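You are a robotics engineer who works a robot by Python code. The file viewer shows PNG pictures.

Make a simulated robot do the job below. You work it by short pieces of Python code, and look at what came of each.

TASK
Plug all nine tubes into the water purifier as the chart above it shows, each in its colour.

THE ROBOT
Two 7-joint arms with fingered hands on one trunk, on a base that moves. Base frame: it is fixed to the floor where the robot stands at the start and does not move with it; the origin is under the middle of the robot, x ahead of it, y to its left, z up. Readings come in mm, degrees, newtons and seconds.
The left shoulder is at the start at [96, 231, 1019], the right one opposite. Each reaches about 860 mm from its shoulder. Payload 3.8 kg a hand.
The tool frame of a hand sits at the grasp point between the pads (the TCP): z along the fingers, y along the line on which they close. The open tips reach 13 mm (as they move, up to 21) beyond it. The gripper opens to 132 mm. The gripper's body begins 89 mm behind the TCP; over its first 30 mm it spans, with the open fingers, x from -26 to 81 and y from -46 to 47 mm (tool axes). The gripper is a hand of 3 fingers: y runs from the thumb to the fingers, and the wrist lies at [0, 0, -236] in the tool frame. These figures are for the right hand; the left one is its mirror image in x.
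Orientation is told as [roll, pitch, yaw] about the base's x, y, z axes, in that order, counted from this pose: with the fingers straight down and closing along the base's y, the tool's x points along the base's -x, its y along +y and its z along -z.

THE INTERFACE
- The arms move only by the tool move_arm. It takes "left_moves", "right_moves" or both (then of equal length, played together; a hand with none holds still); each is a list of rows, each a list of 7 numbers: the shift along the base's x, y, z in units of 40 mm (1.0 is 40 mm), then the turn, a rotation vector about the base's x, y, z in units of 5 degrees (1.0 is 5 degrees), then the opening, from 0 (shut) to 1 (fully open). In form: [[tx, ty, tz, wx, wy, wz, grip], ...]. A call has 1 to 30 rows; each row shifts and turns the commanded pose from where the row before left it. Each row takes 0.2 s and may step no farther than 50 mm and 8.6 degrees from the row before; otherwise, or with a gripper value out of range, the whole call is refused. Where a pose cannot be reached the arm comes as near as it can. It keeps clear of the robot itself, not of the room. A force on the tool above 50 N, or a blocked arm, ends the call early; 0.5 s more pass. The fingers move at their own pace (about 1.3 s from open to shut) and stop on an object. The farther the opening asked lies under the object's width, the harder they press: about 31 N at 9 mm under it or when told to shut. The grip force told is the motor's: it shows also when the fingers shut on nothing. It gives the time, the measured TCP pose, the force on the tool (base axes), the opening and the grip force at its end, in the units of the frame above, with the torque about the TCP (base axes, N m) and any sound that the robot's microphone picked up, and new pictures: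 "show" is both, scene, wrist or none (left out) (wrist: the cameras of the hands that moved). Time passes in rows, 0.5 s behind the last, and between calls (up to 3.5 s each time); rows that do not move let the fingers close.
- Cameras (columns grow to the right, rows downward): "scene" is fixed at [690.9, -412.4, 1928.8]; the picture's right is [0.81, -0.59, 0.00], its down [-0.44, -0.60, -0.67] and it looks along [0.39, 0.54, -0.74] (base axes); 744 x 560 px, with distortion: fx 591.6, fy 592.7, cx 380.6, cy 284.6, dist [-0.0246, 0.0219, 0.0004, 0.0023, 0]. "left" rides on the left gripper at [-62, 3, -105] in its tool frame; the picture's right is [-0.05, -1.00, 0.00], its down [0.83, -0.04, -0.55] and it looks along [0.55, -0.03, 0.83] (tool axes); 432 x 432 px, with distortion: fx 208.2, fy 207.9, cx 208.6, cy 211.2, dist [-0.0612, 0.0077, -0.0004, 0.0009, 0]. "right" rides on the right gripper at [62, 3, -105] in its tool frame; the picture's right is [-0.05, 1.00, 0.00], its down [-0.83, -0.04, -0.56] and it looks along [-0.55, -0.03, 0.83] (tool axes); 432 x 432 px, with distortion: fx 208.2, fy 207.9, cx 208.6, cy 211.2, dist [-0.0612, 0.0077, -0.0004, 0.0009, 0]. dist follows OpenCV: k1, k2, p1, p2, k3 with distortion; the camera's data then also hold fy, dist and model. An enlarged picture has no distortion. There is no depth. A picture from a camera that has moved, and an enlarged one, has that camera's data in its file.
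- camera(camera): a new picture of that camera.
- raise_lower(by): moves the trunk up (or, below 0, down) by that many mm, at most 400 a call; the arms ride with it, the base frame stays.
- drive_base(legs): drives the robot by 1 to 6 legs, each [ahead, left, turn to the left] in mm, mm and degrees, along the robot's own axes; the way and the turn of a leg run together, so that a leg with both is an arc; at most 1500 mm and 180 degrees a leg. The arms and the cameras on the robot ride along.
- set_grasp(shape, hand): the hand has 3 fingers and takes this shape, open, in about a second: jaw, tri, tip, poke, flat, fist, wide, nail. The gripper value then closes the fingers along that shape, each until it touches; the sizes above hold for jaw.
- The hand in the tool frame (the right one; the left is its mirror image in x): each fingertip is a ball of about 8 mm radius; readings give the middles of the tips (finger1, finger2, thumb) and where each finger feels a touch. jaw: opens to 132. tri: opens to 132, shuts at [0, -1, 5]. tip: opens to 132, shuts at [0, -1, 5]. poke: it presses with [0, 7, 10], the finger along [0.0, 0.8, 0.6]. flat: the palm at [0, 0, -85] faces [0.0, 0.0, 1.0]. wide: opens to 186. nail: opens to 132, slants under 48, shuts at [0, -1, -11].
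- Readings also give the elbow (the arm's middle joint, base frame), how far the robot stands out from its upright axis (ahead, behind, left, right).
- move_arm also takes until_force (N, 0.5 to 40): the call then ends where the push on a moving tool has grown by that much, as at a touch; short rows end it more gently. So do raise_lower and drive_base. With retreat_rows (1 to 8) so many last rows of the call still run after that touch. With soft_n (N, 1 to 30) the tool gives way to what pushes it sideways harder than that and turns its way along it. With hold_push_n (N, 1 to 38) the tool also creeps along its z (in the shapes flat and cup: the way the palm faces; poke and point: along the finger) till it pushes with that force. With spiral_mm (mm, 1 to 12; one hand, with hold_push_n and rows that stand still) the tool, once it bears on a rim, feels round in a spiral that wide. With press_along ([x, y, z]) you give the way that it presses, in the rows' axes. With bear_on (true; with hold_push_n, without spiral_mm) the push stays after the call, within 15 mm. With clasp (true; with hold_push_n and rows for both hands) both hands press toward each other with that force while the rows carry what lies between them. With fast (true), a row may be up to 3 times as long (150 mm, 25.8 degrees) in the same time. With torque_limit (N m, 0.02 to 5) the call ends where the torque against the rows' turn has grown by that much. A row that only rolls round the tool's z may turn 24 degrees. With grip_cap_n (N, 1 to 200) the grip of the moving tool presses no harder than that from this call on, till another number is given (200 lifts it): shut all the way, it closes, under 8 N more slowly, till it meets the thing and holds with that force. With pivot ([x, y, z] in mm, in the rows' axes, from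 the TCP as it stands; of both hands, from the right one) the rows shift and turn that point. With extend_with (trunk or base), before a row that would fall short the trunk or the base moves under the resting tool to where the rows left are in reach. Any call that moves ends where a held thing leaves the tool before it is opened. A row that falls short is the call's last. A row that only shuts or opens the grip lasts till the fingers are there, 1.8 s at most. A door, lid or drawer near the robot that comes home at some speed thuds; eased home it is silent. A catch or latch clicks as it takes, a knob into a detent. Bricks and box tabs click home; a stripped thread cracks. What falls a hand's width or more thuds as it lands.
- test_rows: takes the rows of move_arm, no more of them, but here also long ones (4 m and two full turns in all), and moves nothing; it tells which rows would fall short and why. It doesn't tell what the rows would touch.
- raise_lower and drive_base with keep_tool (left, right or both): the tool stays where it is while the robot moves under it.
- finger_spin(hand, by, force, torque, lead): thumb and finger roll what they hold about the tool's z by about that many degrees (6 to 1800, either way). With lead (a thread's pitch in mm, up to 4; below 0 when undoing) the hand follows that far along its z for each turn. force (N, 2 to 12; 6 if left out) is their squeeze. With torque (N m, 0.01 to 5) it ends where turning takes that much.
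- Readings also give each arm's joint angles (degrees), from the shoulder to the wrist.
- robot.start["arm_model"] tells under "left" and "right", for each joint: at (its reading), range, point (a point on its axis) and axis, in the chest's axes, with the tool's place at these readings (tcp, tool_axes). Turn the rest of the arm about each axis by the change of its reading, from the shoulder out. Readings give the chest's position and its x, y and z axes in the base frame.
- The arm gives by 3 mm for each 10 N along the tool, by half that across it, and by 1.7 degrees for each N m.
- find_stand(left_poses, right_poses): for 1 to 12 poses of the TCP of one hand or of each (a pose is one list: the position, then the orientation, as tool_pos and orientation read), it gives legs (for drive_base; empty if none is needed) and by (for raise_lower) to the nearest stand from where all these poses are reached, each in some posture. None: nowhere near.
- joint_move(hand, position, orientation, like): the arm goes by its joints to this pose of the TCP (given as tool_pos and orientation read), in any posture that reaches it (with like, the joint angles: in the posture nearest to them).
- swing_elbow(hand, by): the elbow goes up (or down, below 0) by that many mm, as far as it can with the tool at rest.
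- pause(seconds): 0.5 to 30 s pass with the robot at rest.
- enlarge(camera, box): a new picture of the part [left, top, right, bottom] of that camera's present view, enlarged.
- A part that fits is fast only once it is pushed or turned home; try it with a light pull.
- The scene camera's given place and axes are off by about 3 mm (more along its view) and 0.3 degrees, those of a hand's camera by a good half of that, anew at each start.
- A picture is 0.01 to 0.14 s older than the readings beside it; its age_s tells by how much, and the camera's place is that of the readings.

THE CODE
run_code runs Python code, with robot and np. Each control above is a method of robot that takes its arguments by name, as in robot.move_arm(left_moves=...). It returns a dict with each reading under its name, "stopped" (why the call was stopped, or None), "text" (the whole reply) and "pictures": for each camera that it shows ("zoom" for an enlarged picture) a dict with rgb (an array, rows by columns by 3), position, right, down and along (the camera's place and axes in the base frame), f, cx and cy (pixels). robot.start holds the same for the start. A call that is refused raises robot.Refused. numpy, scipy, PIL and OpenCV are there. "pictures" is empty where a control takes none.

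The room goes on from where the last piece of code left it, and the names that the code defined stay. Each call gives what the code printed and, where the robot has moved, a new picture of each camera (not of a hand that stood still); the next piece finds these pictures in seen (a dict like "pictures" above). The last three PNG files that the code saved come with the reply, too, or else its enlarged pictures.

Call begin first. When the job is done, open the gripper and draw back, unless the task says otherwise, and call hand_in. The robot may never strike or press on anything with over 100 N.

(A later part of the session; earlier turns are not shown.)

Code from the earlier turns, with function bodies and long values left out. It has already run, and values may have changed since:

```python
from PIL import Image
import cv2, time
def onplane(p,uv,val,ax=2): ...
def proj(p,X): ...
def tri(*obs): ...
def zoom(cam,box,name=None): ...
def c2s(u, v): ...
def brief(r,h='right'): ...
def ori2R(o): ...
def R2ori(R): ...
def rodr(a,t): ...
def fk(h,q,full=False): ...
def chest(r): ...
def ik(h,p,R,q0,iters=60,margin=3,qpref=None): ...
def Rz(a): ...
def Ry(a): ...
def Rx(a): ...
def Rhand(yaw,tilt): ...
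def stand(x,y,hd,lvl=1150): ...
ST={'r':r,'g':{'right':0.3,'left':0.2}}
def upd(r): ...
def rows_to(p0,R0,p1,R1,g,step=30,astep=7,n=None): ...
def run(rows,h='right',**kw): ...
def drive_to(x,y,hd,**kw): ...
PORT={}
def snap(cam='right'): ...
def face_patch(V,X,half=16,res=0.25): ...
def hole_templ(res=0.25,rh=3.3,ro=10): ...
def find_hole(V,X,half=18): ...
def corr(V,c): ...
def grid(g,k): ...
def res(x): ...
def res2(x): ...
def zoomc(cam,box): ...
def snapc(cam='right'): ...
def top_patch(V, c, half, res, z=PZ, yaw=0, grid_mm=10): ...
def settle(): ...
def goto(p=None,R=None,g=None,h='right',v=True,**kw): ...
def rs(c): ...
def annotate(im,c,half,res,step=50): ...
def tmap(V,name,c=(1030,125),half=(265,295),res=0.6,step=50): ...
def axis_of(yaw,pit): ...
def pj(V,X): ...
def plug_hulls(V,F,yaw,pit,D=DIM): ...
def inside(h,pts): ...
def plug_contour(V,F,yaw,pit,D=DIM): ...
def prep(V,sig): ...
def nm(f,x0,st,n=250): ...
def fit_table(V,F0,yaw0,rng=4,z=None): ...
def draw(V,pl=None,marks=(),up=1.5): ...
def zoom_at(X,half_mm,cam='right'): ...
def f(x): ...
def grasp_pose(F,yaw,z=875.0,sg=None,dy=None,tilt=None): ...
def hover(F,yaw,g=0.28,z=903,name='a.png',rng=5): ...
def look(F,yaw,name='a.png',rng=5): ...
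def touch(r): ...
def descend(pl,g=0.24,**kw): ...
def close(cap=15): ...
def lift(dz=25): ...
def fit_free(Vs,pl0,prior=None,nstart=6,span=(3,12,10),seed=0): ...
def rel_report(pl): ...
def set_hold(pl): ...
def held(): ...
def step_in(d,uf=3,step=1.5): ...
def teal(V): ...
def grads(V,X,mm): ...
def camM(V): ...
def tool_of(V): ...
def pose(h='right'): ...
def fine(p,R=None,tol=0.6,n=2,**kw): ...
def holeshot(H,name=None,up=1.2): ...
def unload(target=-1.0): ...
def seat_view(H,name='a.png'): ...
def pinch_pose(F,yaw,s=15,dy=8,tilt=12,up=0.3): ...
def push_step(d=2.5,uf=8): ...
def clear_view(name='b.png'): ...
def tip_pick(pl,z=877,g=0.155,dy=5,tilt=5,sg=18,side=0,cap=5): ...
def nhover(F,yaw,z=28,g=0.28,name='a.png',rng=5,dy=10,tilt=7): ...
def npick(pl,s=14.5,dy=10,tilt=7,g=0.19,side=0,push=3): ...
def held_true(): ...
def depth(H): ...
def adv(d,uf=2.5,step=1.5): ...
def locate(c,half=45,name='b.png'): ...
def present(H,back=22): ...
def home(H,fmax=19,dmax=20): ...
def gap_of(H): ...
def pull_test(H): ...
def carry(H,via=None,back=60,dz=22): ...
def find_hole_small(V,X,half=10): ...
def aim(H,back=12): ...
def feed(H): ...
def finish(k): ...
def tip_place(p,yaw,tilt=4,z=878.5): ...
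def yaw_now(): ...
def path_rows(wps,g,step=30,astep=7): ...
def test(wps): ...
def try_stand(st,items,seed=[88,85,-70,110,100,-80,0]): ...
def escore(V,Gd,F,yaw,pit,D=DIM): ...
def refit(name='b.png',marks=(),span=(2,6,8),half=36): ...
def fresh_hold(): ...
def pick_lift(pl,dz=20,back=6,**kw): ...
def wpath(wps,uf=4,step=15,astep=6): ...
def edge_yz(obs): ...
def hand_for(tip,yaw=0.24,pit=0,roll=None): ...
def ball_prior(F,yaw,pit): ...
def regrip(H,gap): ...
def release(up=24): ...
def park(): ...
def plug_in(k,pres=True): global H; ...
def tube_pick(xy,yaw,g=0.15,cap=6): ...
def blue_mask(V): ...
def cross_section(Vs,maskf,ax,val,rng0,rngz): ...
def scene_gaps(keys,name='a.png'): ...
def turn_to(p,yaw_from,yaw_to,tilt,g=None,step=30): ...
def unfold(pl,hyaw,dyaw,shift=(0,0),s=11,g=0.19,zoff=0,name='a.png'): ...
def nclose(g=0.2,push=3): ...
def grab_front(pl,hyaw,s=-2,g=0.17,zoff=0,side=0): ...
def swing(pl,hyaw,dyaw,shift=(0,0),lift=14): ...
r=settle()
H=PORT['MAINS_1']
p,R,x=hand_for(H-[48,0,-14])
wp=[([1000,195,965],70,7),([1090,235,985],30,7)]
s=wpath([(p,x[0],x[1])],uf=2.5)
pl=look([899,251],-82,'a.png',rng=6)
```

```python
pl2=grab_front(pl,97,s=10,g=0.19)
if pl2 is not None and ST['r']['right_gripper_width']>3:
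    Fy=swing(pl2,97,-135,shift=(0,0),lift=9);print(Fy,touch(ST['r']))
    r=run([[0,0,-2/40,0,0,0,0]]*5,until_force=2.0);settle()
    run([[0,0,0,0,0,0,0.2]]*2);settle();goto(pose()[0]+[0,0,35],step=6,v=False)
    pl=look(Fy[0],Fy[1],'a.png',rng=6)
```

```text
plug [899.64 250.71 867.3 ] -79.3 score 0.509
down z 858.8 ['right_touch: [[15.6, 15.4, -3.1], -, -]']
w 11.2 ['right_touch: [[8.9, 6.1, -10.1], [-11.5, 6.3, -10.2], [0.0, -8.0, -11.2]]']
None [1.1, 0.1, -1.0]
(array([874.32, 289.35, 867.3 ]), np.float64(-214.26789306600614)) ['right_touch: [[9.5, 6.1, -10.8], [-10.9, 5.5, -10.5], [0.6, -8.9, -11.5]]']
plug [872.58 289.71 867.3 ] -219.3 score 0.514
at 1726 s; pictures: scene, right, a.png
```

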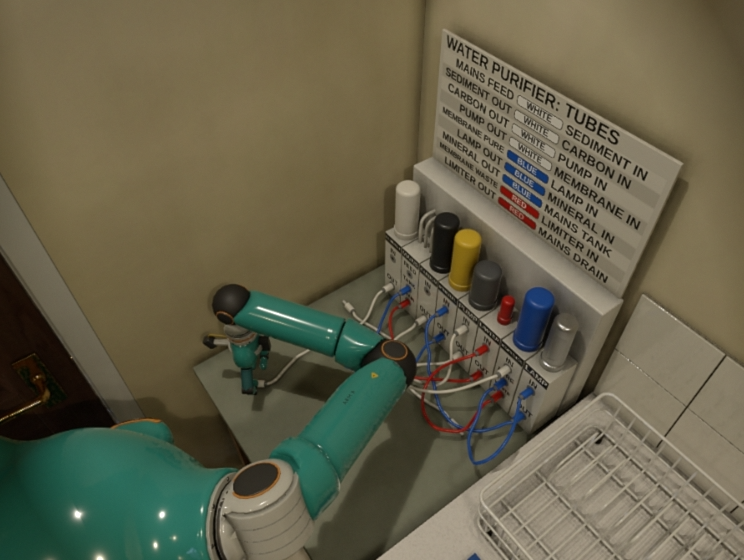

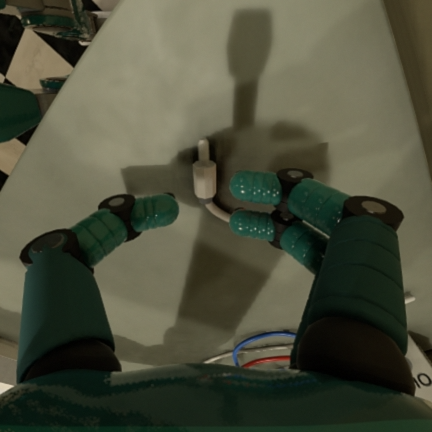

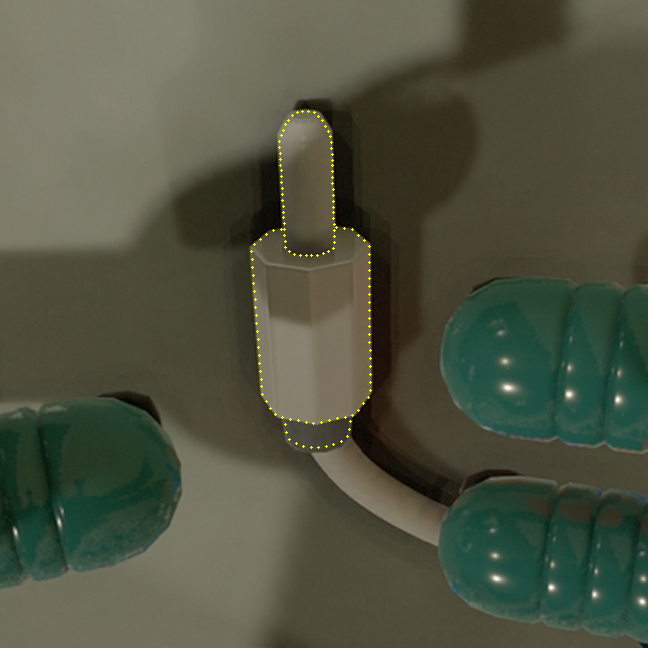

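```python
pl=(pl[0],pl[1]+360,0)
turn_to([887,272,915],-38,151,5,g=0.28)
pl=nhover(pl[0],pl[1],dy=10,rng=3,name='a.png')
g=pick_lift(pl,dy=10,s=13.5,g=0.19)
```

```text
t 1733.5 stop None | right [888.3, 276.5, 883.5] [-0.1, -6.5, 150.8] F [-0.4, 0.4, 0.0] w 35.9 0.0 q [83.8, 52.3, -66.2, 114.0, 85.1, -84.9, -117.0] el [1050.5, 2.9, 1120.1]
plug [870.84 290.45 867.3 ] 141.4 score 0.34
plug [870.49 290.53 867.3 ] 141.2 score 0.359
down z 859.3 (want 857.4) [-0.06, 0.09, 3.19] ['right_touch: [[16.0, 13.5, -3.2], -, -]']
w 7.4 21.8 [[12.0, 9.5, -11.9], [-12.1, 11.4, -10.9], [-0.1, -13.1, -12.7]] ['right_touch: [[10.0, 6.9, -10.0], [-9.8, 6.1, -10.1], [-1.1, -8.4, -11.5]]']
held [877.33 285.51 887.38] yaw 141.3 pitch -0.1 score 0.249 rel yaw -10.0 moved [1.86 1.55 0.86]
   rear s 32.0 left 8.4 up -0.4  r 8.4
   front s 8.6 left 12.3 up 2.7  r 12.5
   thumb s 16.5 left -13.1 up 2.6  r 13.3
at 1743 s; pictures: scene, right, a.png, b.png
```

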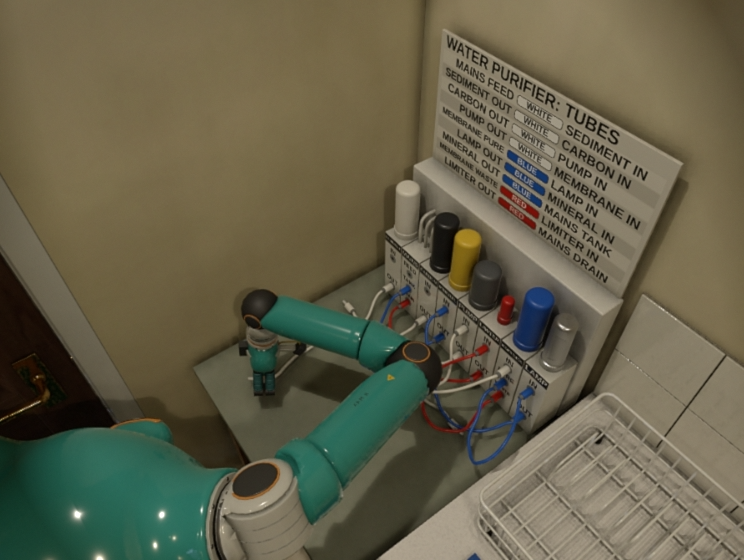

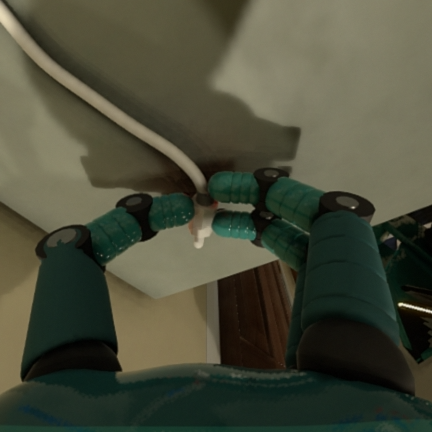

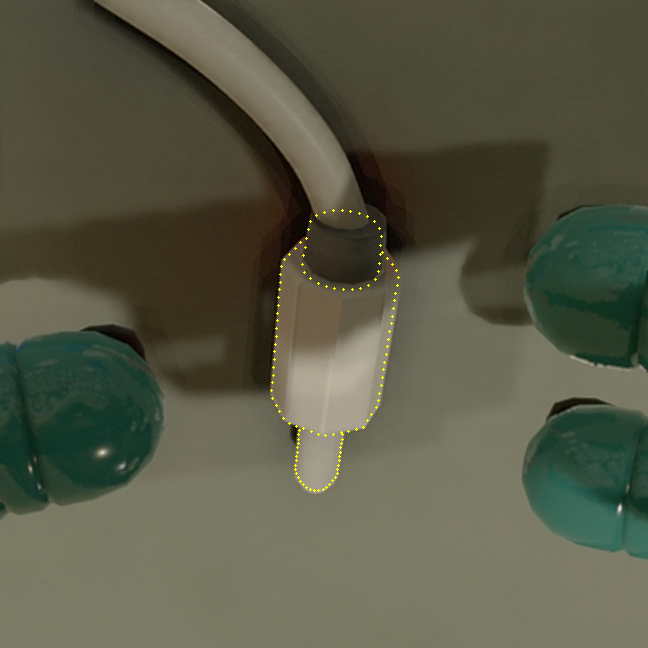

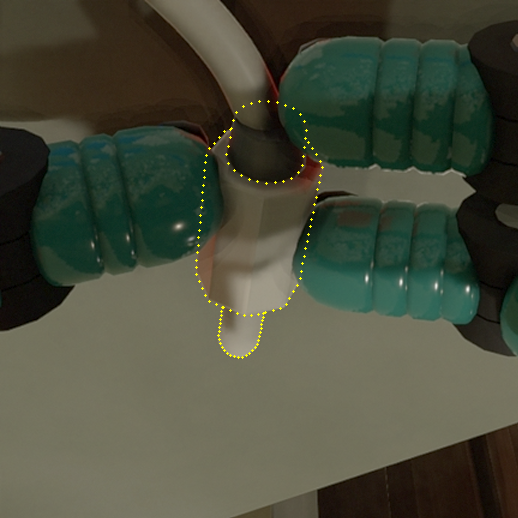

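```python
H=PORT['CARB_2'];p,R,x=hand_for(H-[48,0,-12]);print(p,x)
wp=[([930,265,930],130,7),([1000,245,985],90,7),([1080,215,1010],40,7),(p,x[0],x[1])]
test([(a,Rhand(b,c)) for a,b,c in wp]+[hand_for(H+[16,0,0])[:2]])
s=wpath(wp,uf=3)
print(touch(ST['r']))
g=refit('b.png',span=(1.5,4,5))
```

```text
[1172.4   195.21  993.55] [10.24  7.14]
every row is in reach
right fingertips at the last pose, as now bent (base frame): [[1221.0, 204.0, 990.0], [1245.0, 208.0, 993.0], [1237.0, 182.0, 992.0]]
t 1758.1 stop None | right [1172.2, 197.3, 992.8] [0.1, -7.2, 10.3] F [-0.4, -0.2, 0.5] w 6.2 15.4 q [89.0, 73.0, -60.5, 87.7, 87.5, -94.0, -20.1] el [1065.9, -95.2, 1190.0]
[0.16, -0.24, 0.08]
['right_touch: [[7.3, 5.5, -11.6], [-9.5, 4.9, -8.5], [-1.4, -8.4, -9.7]]']
held [1189.4   195.14 1004.84] yaw -0.4 pitch -0.7 score 0.198 rel yaw -10.8 moved [-0.24 -0.23 -0.08]
   rear s 31.9 left 8.2 up -0.8  r 8.3
   front s 8.6 left 12.4 up 2.6  r 12.7
   thumb s 16.2 left -13.1 up 2.4  r 13.3
at 1758 s; pictures: scene, right, b.png
```

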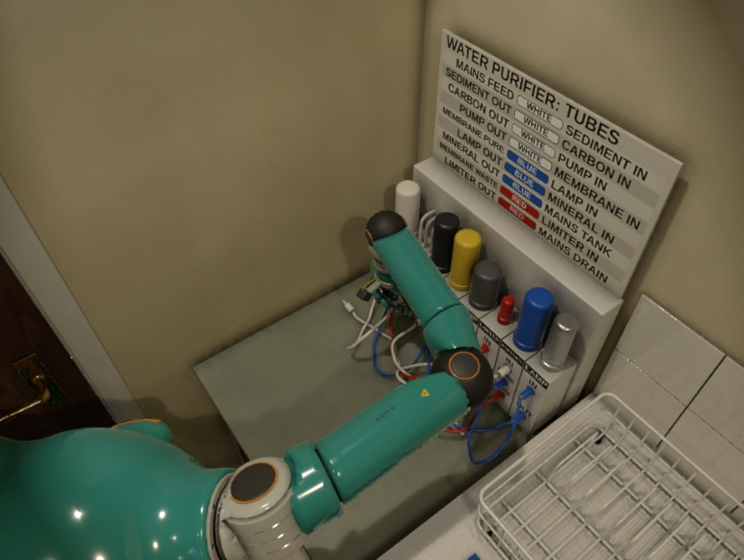

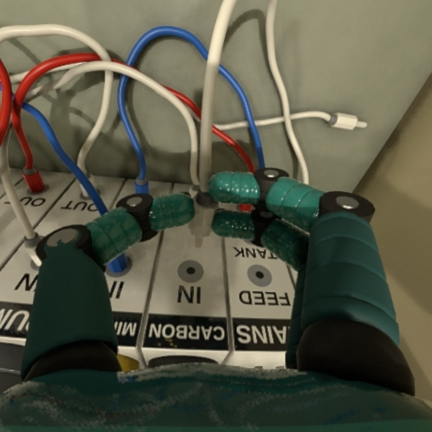

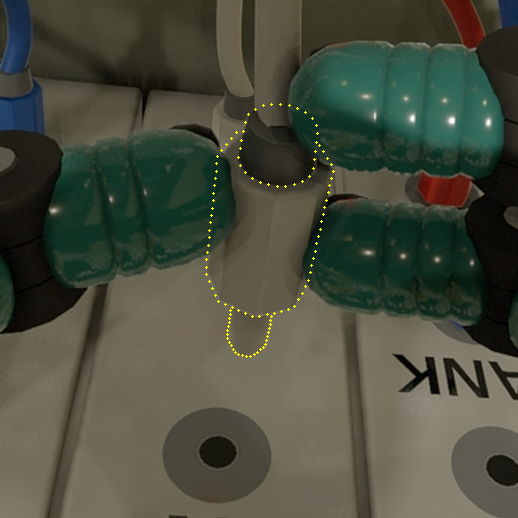

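```python
plug_in('CARB_2')
```

```text
t 1759.6 stop None | right [1197.2, 195.6, 980.5] [0.1, -7.9, 10.7] F [0.8, -0.6, 0.3] w 6.2 15.1 q [87.9, 72.0, -61.0, 82.7, 85.7, -92.0, -24.9] el [1067.8, -91.0, 1184.9]
held [1215.32  195.69  991.95] yaw 0.8 pitch -0.2 score 0.208 rel yaw -10.0 moved [-0.35  0.29  0.26]
   rear s 31.4 left 8.4 up -1.1  r 8.4
   front s 8.1 left 12.2 up 2.4  r 12.4
   thumb s 15.4 left -12.4 up 2.0  r 12.5
hand [1210.02  195.27  980.66] yaw,tilt [10.26  8.15] hole seen off [0. 0. 0.] 0.89 rest [-0.12 -0.04 -0.1 ]
 free [8 0 0] depth -4.2 F [0.02, -0.58, 0.49] Tz 0.03 w 6.2 []
 free [6 0 0] depth 2.4 F [-1.05, -0.07, 0.38] Tz 0.02 w 6.2 []
 free [3 0 0] depth 3.3 F [-4.02, -1.12, 0.56] Tz -0.04 w 6.0 []
 free [ 0.  -0.8  0.4] depth 4.4 F [-3.53, -0.17, -0.23] Tz -0.01 w 5.9 []
 free [3 0 0] depth 7.1 F [-3.07, 0.13, -0.14] Tz -0.01 w 5.9 []
 free [2.5 0.  0. ] depth 9.1 F [-5.78, -0.75, 0.03] Tz 0.01 w 5.9 []
 free [2.5 0.  0. ] depth 9.3 F [-7.87, -1.44, 0.37] Tz 0.01 w 5.9 []
 free [2.5 0.  0. ] depth 10.8 F [-12.0, -1.91, 0.33] Tz 0.01 w 5.9 []
 free [2.5 0.  0. ] depth 14.5 F [-9.06, -0.41, -0.06] Tz 0.02 w 5.9 ['heard: snap']
 free [2 0 0] depth 15.8 F [-12.48, -1.69, 0.34] Tz -0.02 w 5.9 []
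unloaded [1.54, 1.54, 0.32]
 stop [-3  0  0] depth 15.1 F [1.63, 0.41, 0.64] Tz 0.08 w 5.4 []
gap 0.6 (score 0.24, ring 0.26)
DONE ['MIN_0', 'SED_0', 'MAINS_0', 'PUMP_0', 'CARB_0', 'LIM_0', 'PUMP_2', 'LAMP_0', 'MEMB_0', 'MEMB_1', 'LIM_2', 'LAMP_2', 'MIN_2', 'MEMB_2', 'MAINS_1', 'CARB_2']
at 1789 s; pictures: scene, right, a.png, b.png
```

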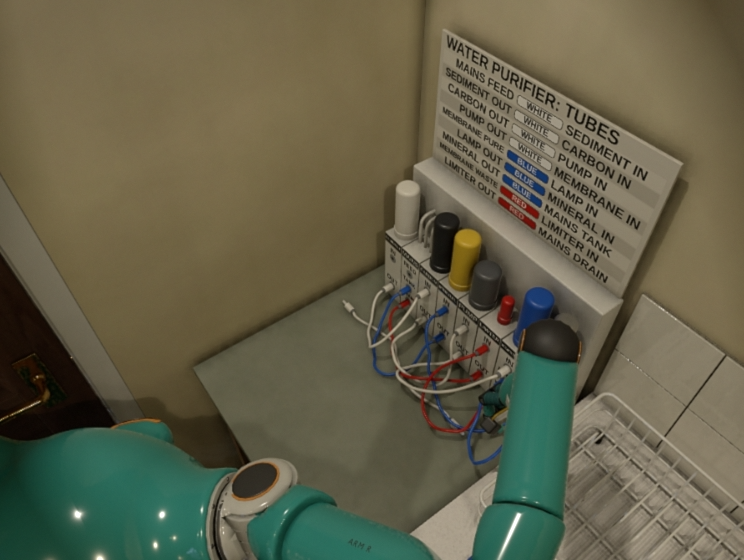

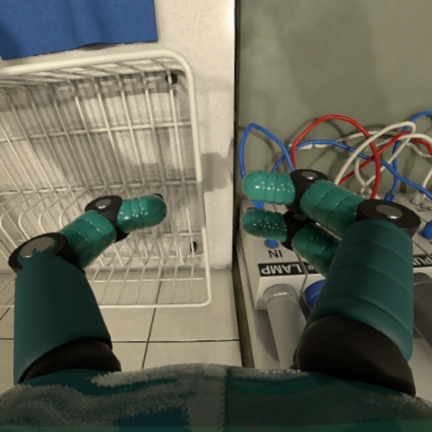

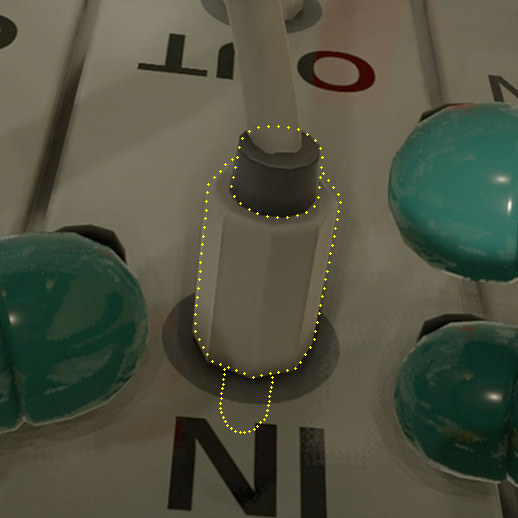

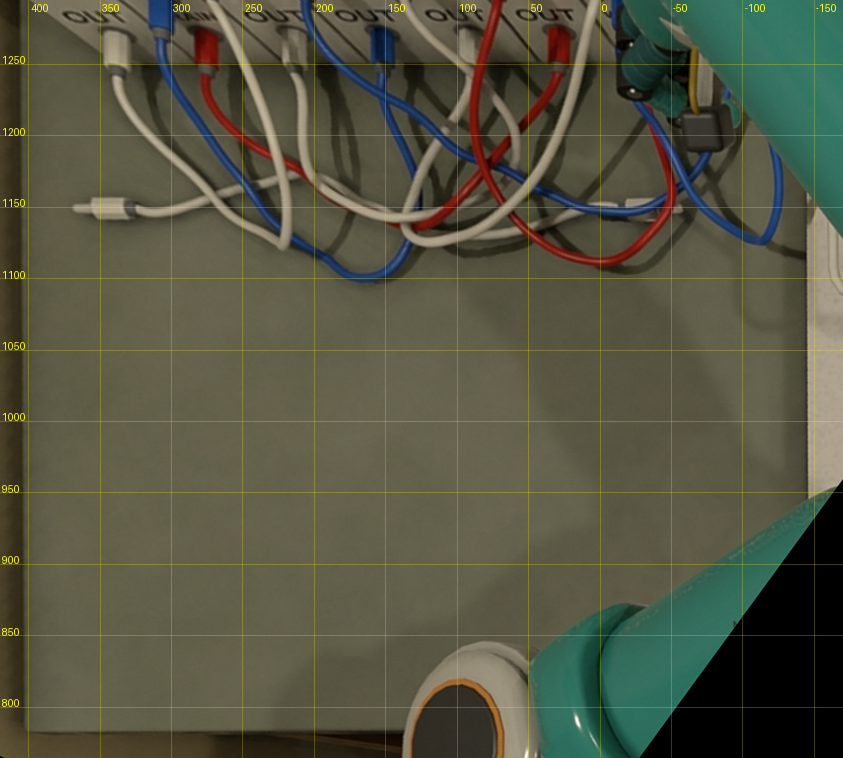

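```python
test([([1080,100,1080],Rhand(40,5)),([1130,320,1000],Rhand(100,7)),([1151,335,858],Rhand(100,7)),([1000,320,875],Rhand(140,7)),([850,280,875],Rhand(170,7))])
goto([1080,100,1080],Rhand(40,5),g=0.22,step=40,v=False)
turn_to([1130,315,1000],40,100,7,g=0.22)
goto([1148,328,915],Rhand(100,7),step=10,until_force=3)
pl=look([1149,354],90,'a.png',rng=7)
```

```text
every row is in reach
right fingertips at the last pose, as now bent (base frame): [[858.0, 252.0, 883.0], [834.0, 255.0, 886.0], [856.0, 309.0, 886.0]]
t 1799.4 stop None | right [1148.2, 327.2, 912.0] [-0.1, -7.1, 100.2] F [0.7, -1.2, -1.4] w 28.4 0.1 q [88.5, 50.7, -62.2, 62.9, 86.9, -85.4, -114.6] el [1050.2, 15.6, 1142.8]
plug [1148.56  353.09  867.3 ] 90.8 score 0.382
at 1799 s; pictures: scene, right, a.png
```

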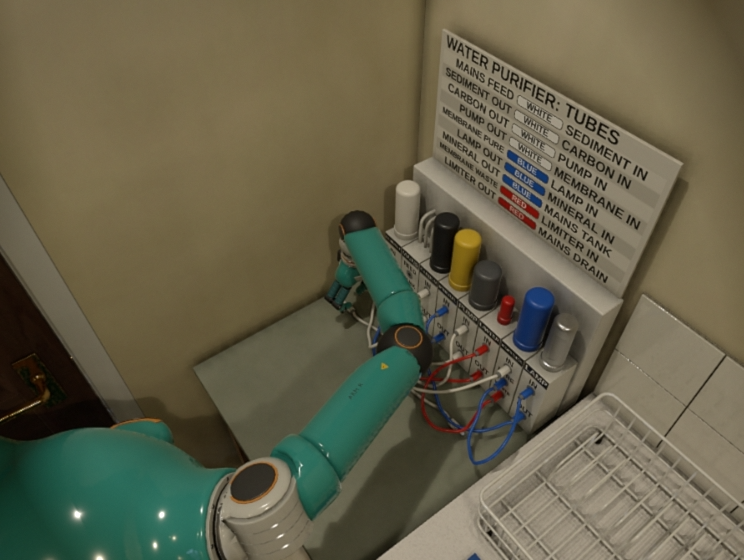

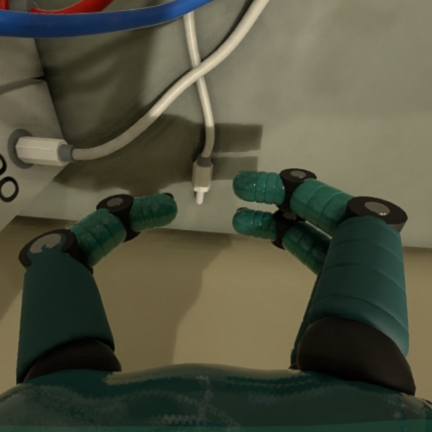

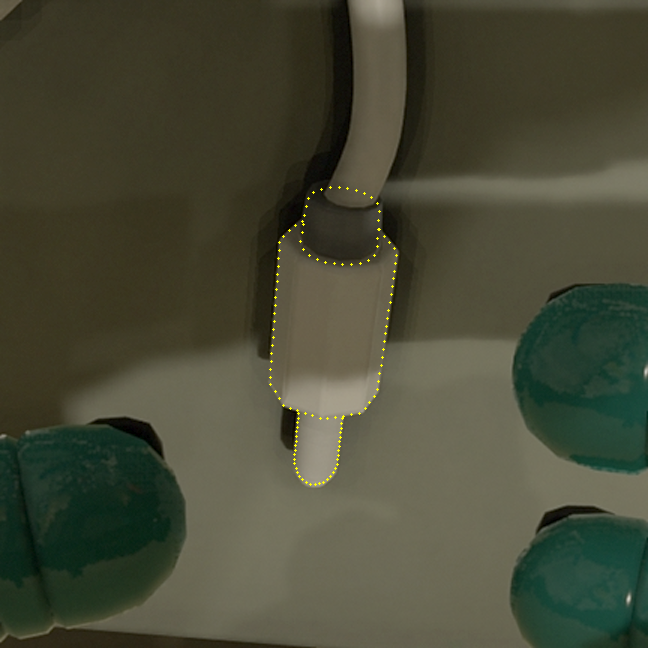

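```python
pl=nhover(pl[0],pl[1],dy=10,rng=3,g=0.22,name='a.png')
g=pick_lift(pl,dy=10,s=13,g=0.19,back=0,dz=12)
```

```text
t 1800.7 stop None | right [1147.1, 332.7, 884.3] [0.0, -7.1, 100.6] F [0.2, 0.7, 0.6] w 28.4 0.0 q [86.7, 48.2, -62.7, 60.3, 85.5, -82.9, -116.2] el [1046.0, 25.3, 1125.7]
plug [1148.91  352.84  867.3 ] 91.1 score 0.358
plug [1148.62  352.58  867.3 ] 91.2 score 0.337
down z 859.4 (want 857.4) [0.6, -0.13, 2.54] ['right_touch: [[14.9, 14.9, -2.4], -, -]']
w 6.7 22.0 [[12.0, 7.4, -10.7], [-11.2, 10.5, -10.8], [-0.1, -15.1, -11.5]] ['right_touch: [[13.0, 3.8, -8.3], [-12.6, 6.0, -9.4], [0.3, -8.9, -11.4]]']
held [1147.85  349.14  880.61] yaw 105.2 pitch 1.7 score 0.262 rel yaw 4.2 moved [-0.13 -2.32  1.96]
   rear s 27.8 left 10.1 up -1.0  r 10.2
   front s 4.6 left 11.5 up 1.2  r 11.6
   thumb s 17.5 left -13.2 up 0.9  r 13.2
at 1810 s; pictures: scene, right, a.png, b.png
```

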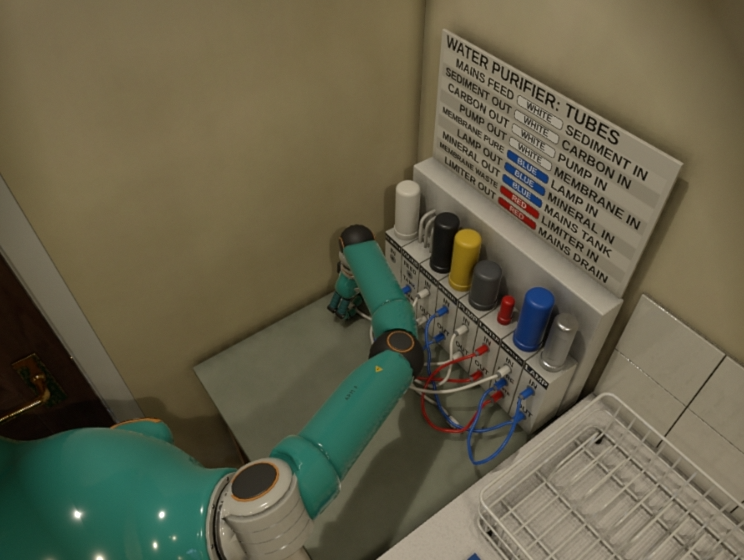

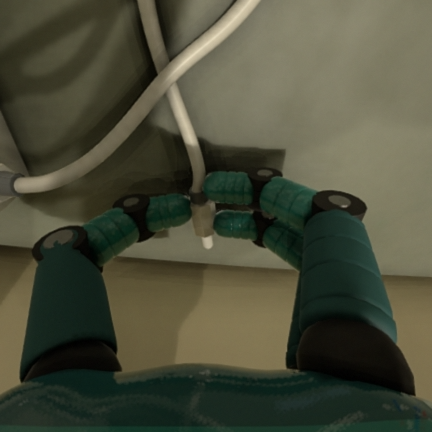

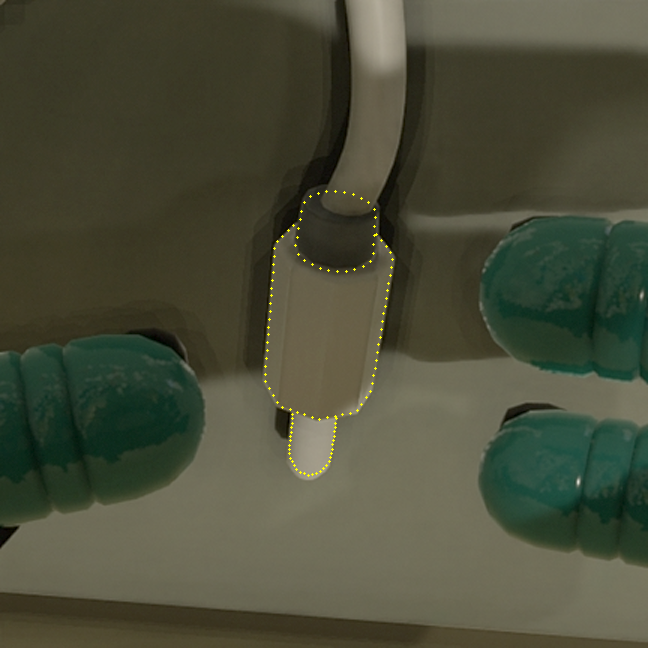

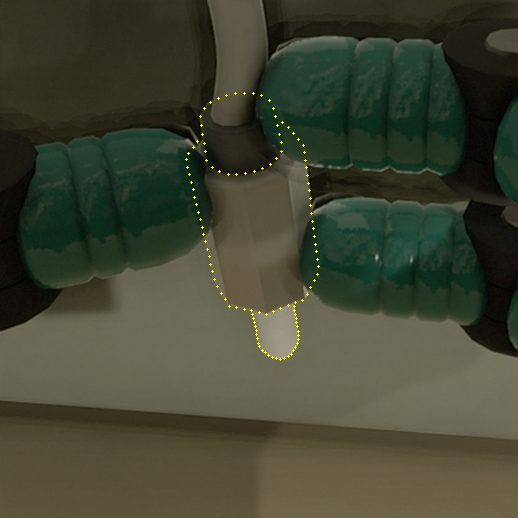

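```python
s=wpath([([1080,328,872],110,7),([1000,312,872],132,7),([930,290,872],150,7)],uf=3,step=12)
print(touch(ST['r']))
```

```text
t 1820.0 stop None | right [930.2, 292.5, 872.7] [-0.1, -6.7, 150.0] F [0.4, -0.5, 0.0] w 6.1 22.3 q [81.2, 51.8, -64.2, 105.5, 84.2, -85.0, -125.2] el [1053.6, -3.3, 1109.1]
[-0.13, 0.4, 0.03]
['right_touch: [[10.7, 2.2, -9.6], [-11.6, 6.1, -9.9], [0.2, -9.5, -10.7]]']
at 1820 s; pictures: scene, right
```

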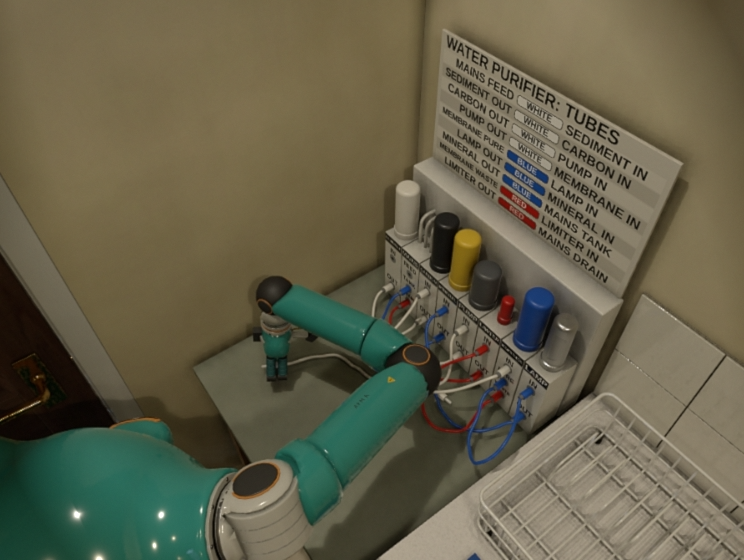

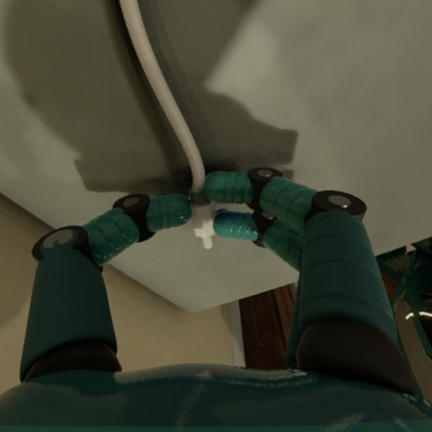

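```python
test([([830,295,875],Rhand(150,7)),([790,300,950],Rhand(150,7)),([800,290,1100],Rhand(150,7)),([850,250,1200],Rhand(120,7))])
s=wpath([([830,295,875],150,7)],uf=3,step=12)
V_=zoomc('scene',[330,300,500,450]);Image.fromarray((255*(V_['rgb']/255.)**0.75).astype(np.uint8)).save('a.png')
```

```text
every row is in reach
right fingertips at the last pose, as now bent (base frame): [[850.0, 235.0, 1207.0], [835.0, 253.0, 1210.0], [863.0, 256.0, 1210.0]]
t 1825.0 stop None | right [829.6, 293.7, 872.7] [0.2, -7.2, 150.4] F [-0.3, -0.4, -0.4] w 6.1 22.2 q [82.8, 42.8, -66.2, 114.4, 80.7, -87.0, -108.0] el [1033.4, 41.2, 1092.5]
[-0.34, 0.15, -0.28]
at 1825 s; pictures: scene, right, a.png
```

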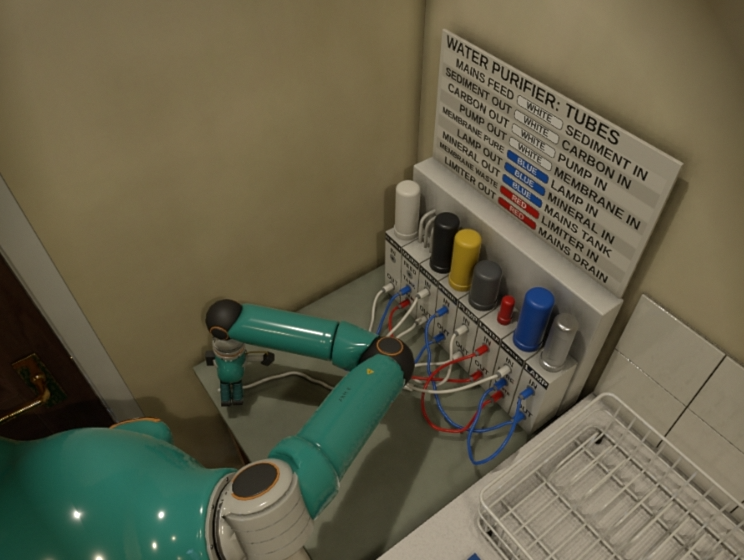

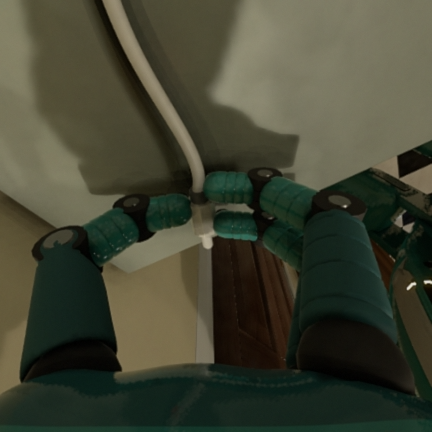

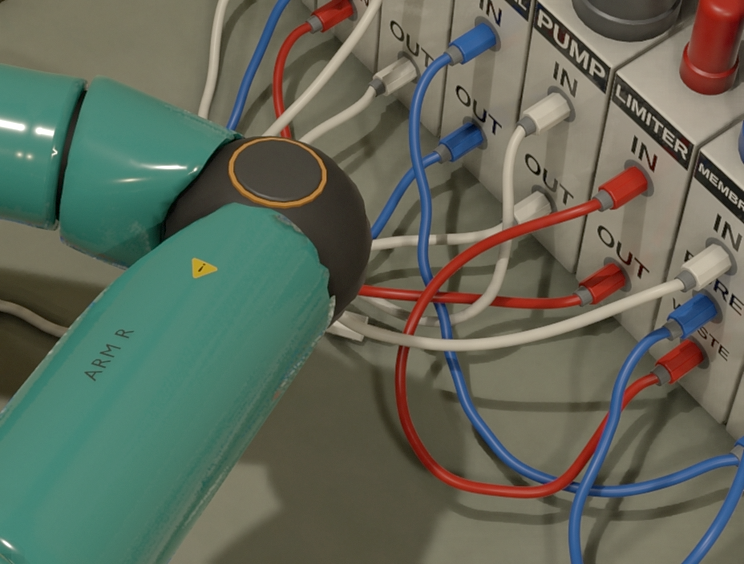

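```python
wp=[([805,295,960],150,7),([810,290,1070],140,7),([840,280,1160],120,7),([890,275,1235],100,7),([930,285,1275],80,7),([1000,250,1200],50,7),([1100,240,1100],20,7),([1175,255,1003],0,7)]
test([(a,Rhand(b,c)) for a,b,c in wp])
s=wpath(wp[:2],uf=3,step=12)
V_=zoomc('scene',[260,300,460,450]);Image.fromarray((255*(V_['rgb']/255.)**0.75).astype(np.uint8)).save('a.png')
```

```text
every row is in reach
right fingertips at the last pose, as now bent (base frame): [[1161.0, 262.0, 1012.0], [1185.0, 266.0, 1015.0], [1173.0, 240.0, 1015.0]]
t 1833.9 stop None | right [810.0, 290.3, 1070.0] [0.0, -7.3, 140.3] F [0.6, -0.1, -0.5] w 6.1 22.1 q [102.6, 44.7, -52.1, 113.6, 103.9, -100.4, -90.8] el [1027.5, 67.5, 1206.1]
[-0.4, 0.02, -0.35]
at 1834 s; pictures: scene, right, a.png
```

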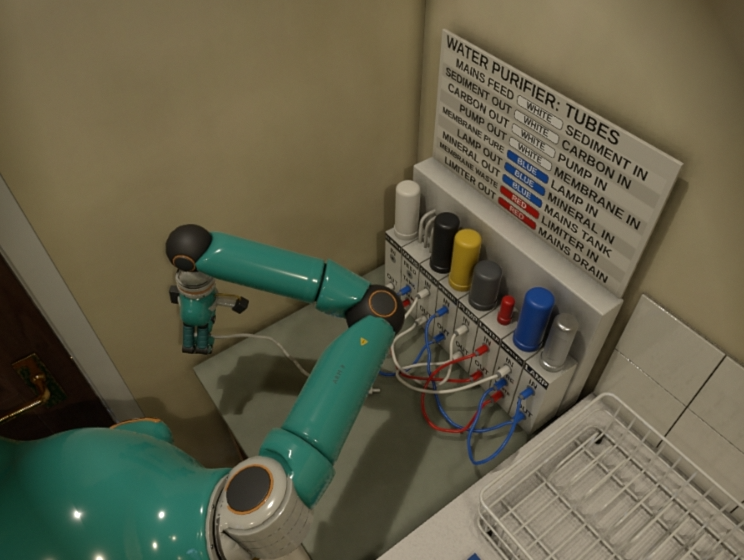

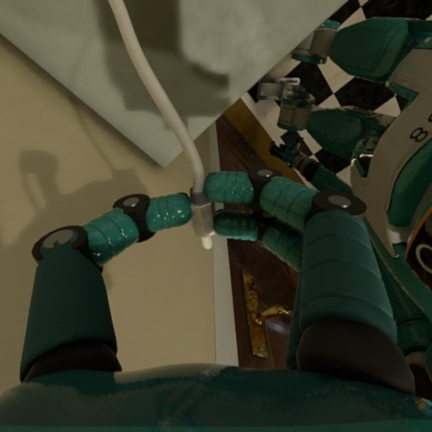

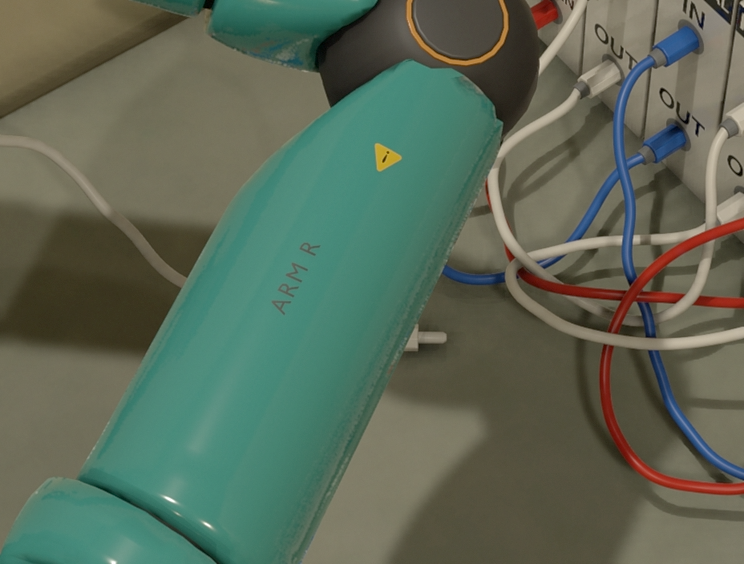

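```python
s=wpath([([840,280,1160],120,7),([890,270,1225],100,7),([935,265,1262],80,7)],uf=3,step=10)
r=robot.pause(seconds=2);print(touch(upd(r)))
V_=zoomc('scene',[230,300,430,450]);Image.fromarray((255*(V_['rgb']/255.)**0.75).astype(np.uint8)).save('a.png')
```

```text
t 1844.7 stop None | right [937.7, 264.0, 1262.7] [0.1, -6.8, 79.8] F [0.1, -0.3, -0.5] w 6.3 22.0 q [135.4, 61.5, -72.6, 86.8, 121.0, -107.6, -61.4] el [997.9, -20.3, 1361.3]
[-0.06, -0.38, -0.5]
['right_touch: [[11.3, 2.0, -9.7], [-11.3, 5.7, -9.4], [0.3, -9.4, -12.3]]']
at 1847 s; pictures: scene, right, a.png
```

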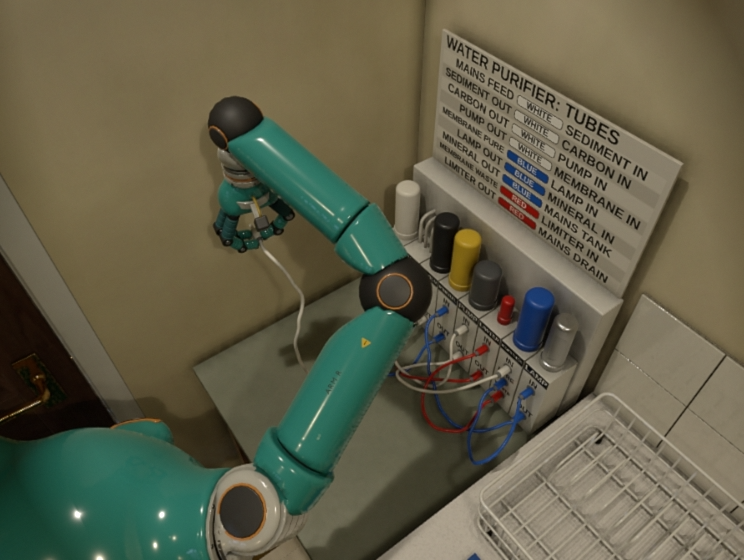

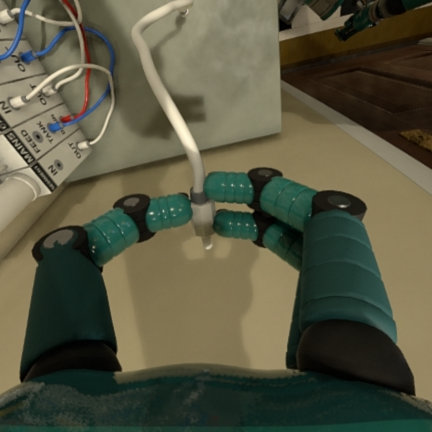

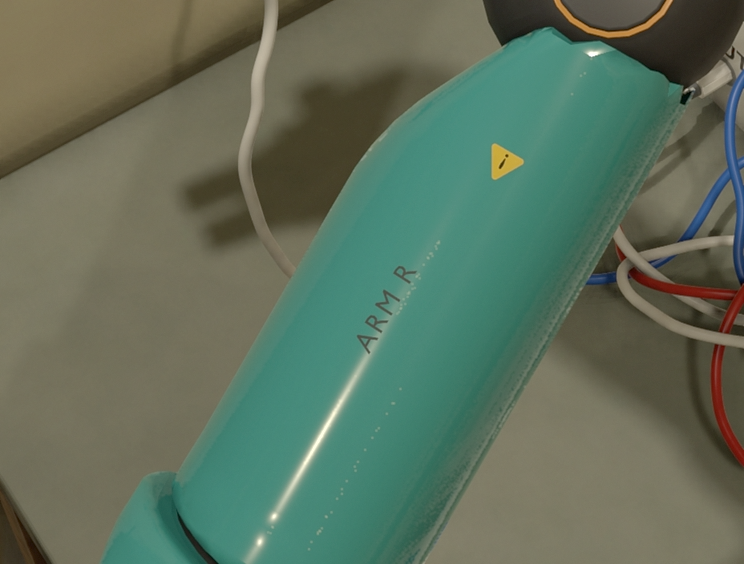

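```python
s=wpath([([945,255,1268],40,4),([955,250,1268],0,0)],uf=3,step=10,astep=5)
r=upd(robot.pause(seconds=2))
c=robot.camera(camera='right')['pictures']['right'];Image.fromarray(cv2.resize(c['rgb'],None,fx=2,fy=2,interpolation=cv2.INTER_CUBIC)).save('a.png')
print({k:v for k,v in c.items() if k!='rgb'})
```

```text
t 1851.3 stop None | right [954.0, 249.1, 1266.8] [0.0, 0.0, 0.3] F [0.2, 0.0, -0.6] w 6.3 22.1 q [143.3, 61.0, -87.2, 81.0, 127.5, -109.2, 10.0] el [978.3, -25.8, 1386.7]
[-0.18, 0.16, -0.28]
{'position': array([ 894. ,  250.8, 1371.8]), 'right': array([ 0.05,  1.  , -0.  ]), 'down': array([ 0.83, -0.04,  0.55]), 'along': array([ 0.55, -0.03, -0.83]), 'f': 208.2, 'cx': 208.6, 'cy': 211.2, 'fy': 207.9, 'dist': array([-0.06,  0.01, -0.  ,  0.  ,  0.  ]), 'model': 'radial', 'age_s': 0.05}
at 1854 s; pictures: scene, right, a.png
```

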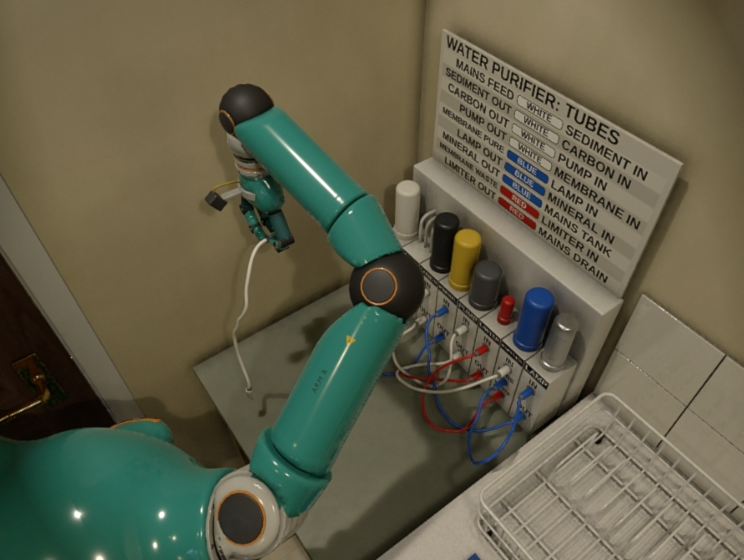

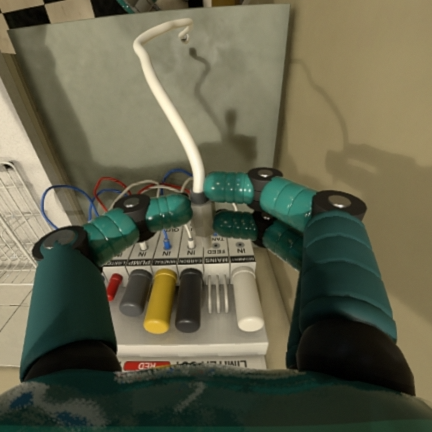

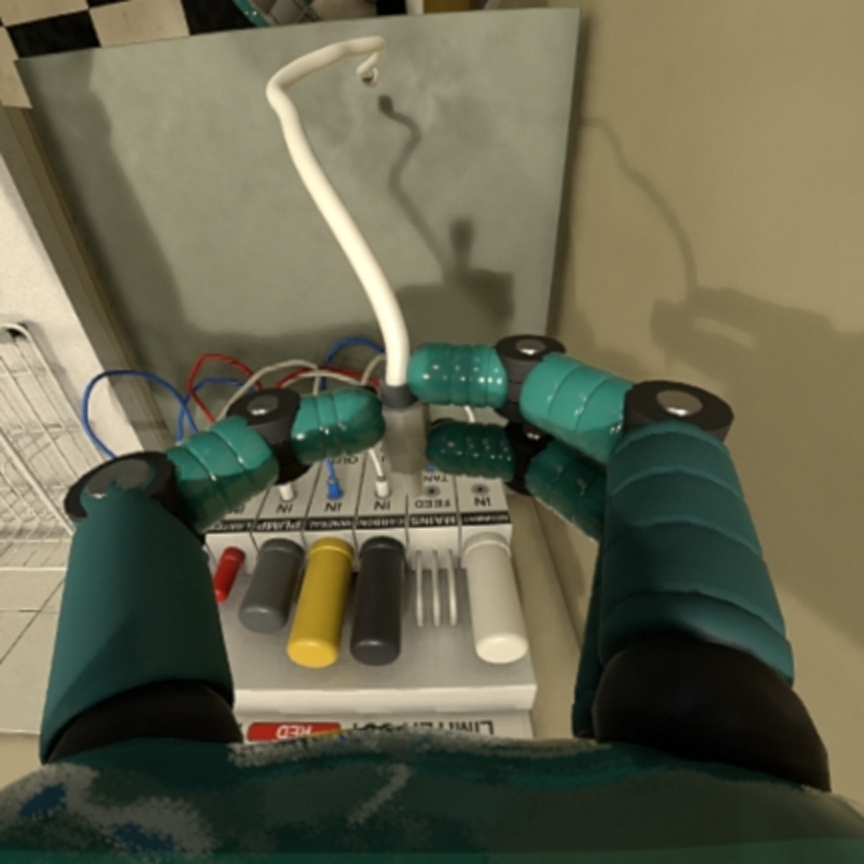

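```python
def ray_of(c,uv):
    K=np.array([[c['f'],0,c['cx']],[0,c.get('fy',c['f']),c['cy']],[0,0,1.]])
    x=cv2.undistortPoints(np.array([[uv]],float),K,np.array(c.get('dist',np.zeros(5)),float))[0,0]
    d=x[0]*np.array(c['right'])+x[1]*np.array(c['down'])+np.array(c['along']);return np.array(c['position'],float),d/np.linalg.norm(d)
def tri2(a,b):
    A=np.zeros((3,3));B=np.zeros(3)
    for o,d in(a,b):M=np.eye(3)-np.outer(d,d);A+=M;B+=M@o
    return np.linalg.solve(A,B)
print(tri2(ray_of(seen['right'],(184,38)),ray_of(seen['scene'],(249,392))))
```

```text
[840.33 213.84 962.  ]
at 1854 s; pictures: none, as the robot has not moved
```

```python
s=wpath([([989,275,1230],0,0),([989,275,1195],0,0)],uf=3,step=8)
upd(robot.pause(seconds=1))
s=wpath([([993,271,1185],0,0),([1010,252,1172],0,0),([1025,240,1152],0,1),([1100,245,1112],-2,3)],uf=3,step=8)
V_=zoomc('scene',[230,300,430,450]);Image.fromarray((255*(V_['rgb']/255.)**0.75).astype(np.uint8)).save('a.png')
```

```text
t 1858.2 stop None | right [986.5, 276.3, 1194.7] [0.0, 0.0, 0.3] F [-0.3, 0.0, -0.3] w 6.3 21.6 q [136.1, 60.6, -90.2, 83.2, 122.6, -100.7, 7.2] el [1000.3, -12.7, 1360.1]
[0.06, -0.02, -0.41]
t 1866.5 stop None | right [1098.0, 246.2, 1111.0] [0.1, -2.6, -2.0] F [-0.1, -0.3, 0.5] w 6.2 21.9 q [127.4, 67.9, -96.0, 82.0, 113.5, -93.0, -4.2] el [1028.0, -45.2, 1316.5]
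[-0.35, 0.06, -0.35]
at 1866 s; pictures: scene, right, a.png
```

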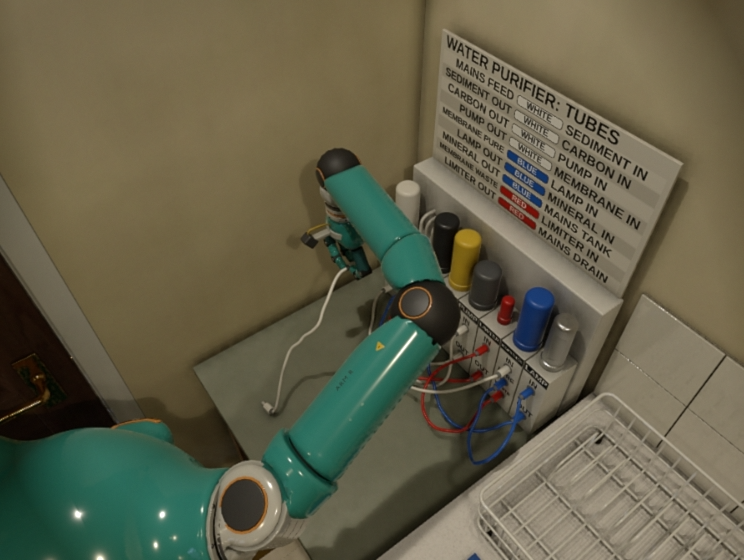

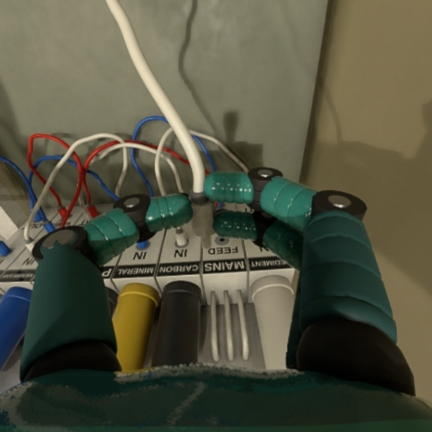

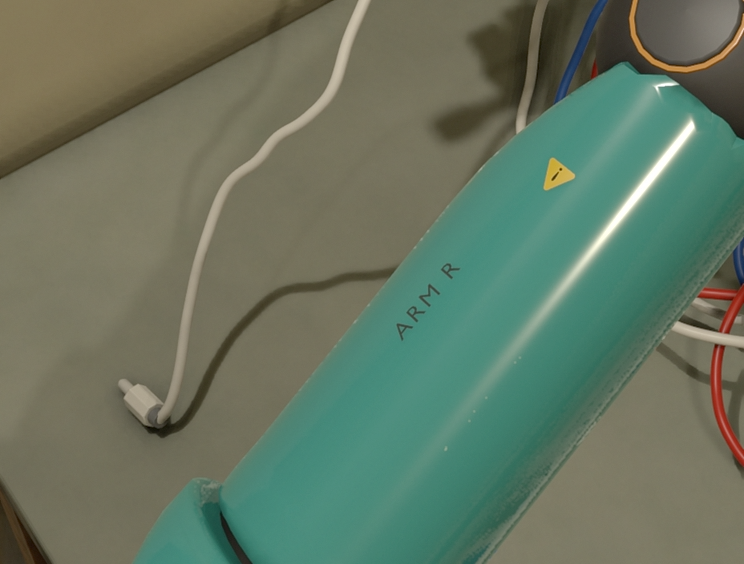

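```python
H=PORT['MAINS_2'];p,R,x=hand_for(H-[48,0,-12]);print(p,x)
test([([1150,252,1055],Rhand(-3,5)),(p,R),hand_for(H+[16,0,0])[:2]])
s=wpath([([1150,252,1055],-3,5),(p,x[0],x[1])],uf=3,step=12)
g=refit('b.png',span=(1.5,4,5))
```

```text
[1173.58  256.46  992.98] [-3.93  5.17]
every row is in reach
right fingertips at the last pose, as now bent (base frame): [[1225.0, 264.0, 990.0], [1249.0, 265.0, 993.0], [1235.0, 240.0, 994.0]]
t 1873.3 stop None | right [1171.6, 255.3, 992.3] [0.2, -5.5, -4.2] F [-0.5, -0.4, -0.3] w 6.2 21.2 q [113.4, 63.5, -98.4, 73.6, 105.4, -80.4, -9.6] el [1048.0, -22.2, 1261.7]
[0.24, 0.28, -0.1]
held [1187.6   255.06 1004.6 ] yaw -0.8 pitch 0.6 score 0.234 rel yaw 3.4 moved [-0.31  0.06  0.35]
   rear s 28.0 left 11.0 up -2.1  r 11.2
   front s 4.4 left 11.4 up 0.9  r 11.4
   thumb s 16.7 left -11.7 up 1.9  r 11.9
at 1873 s; pictures: scene, right, b.png
```

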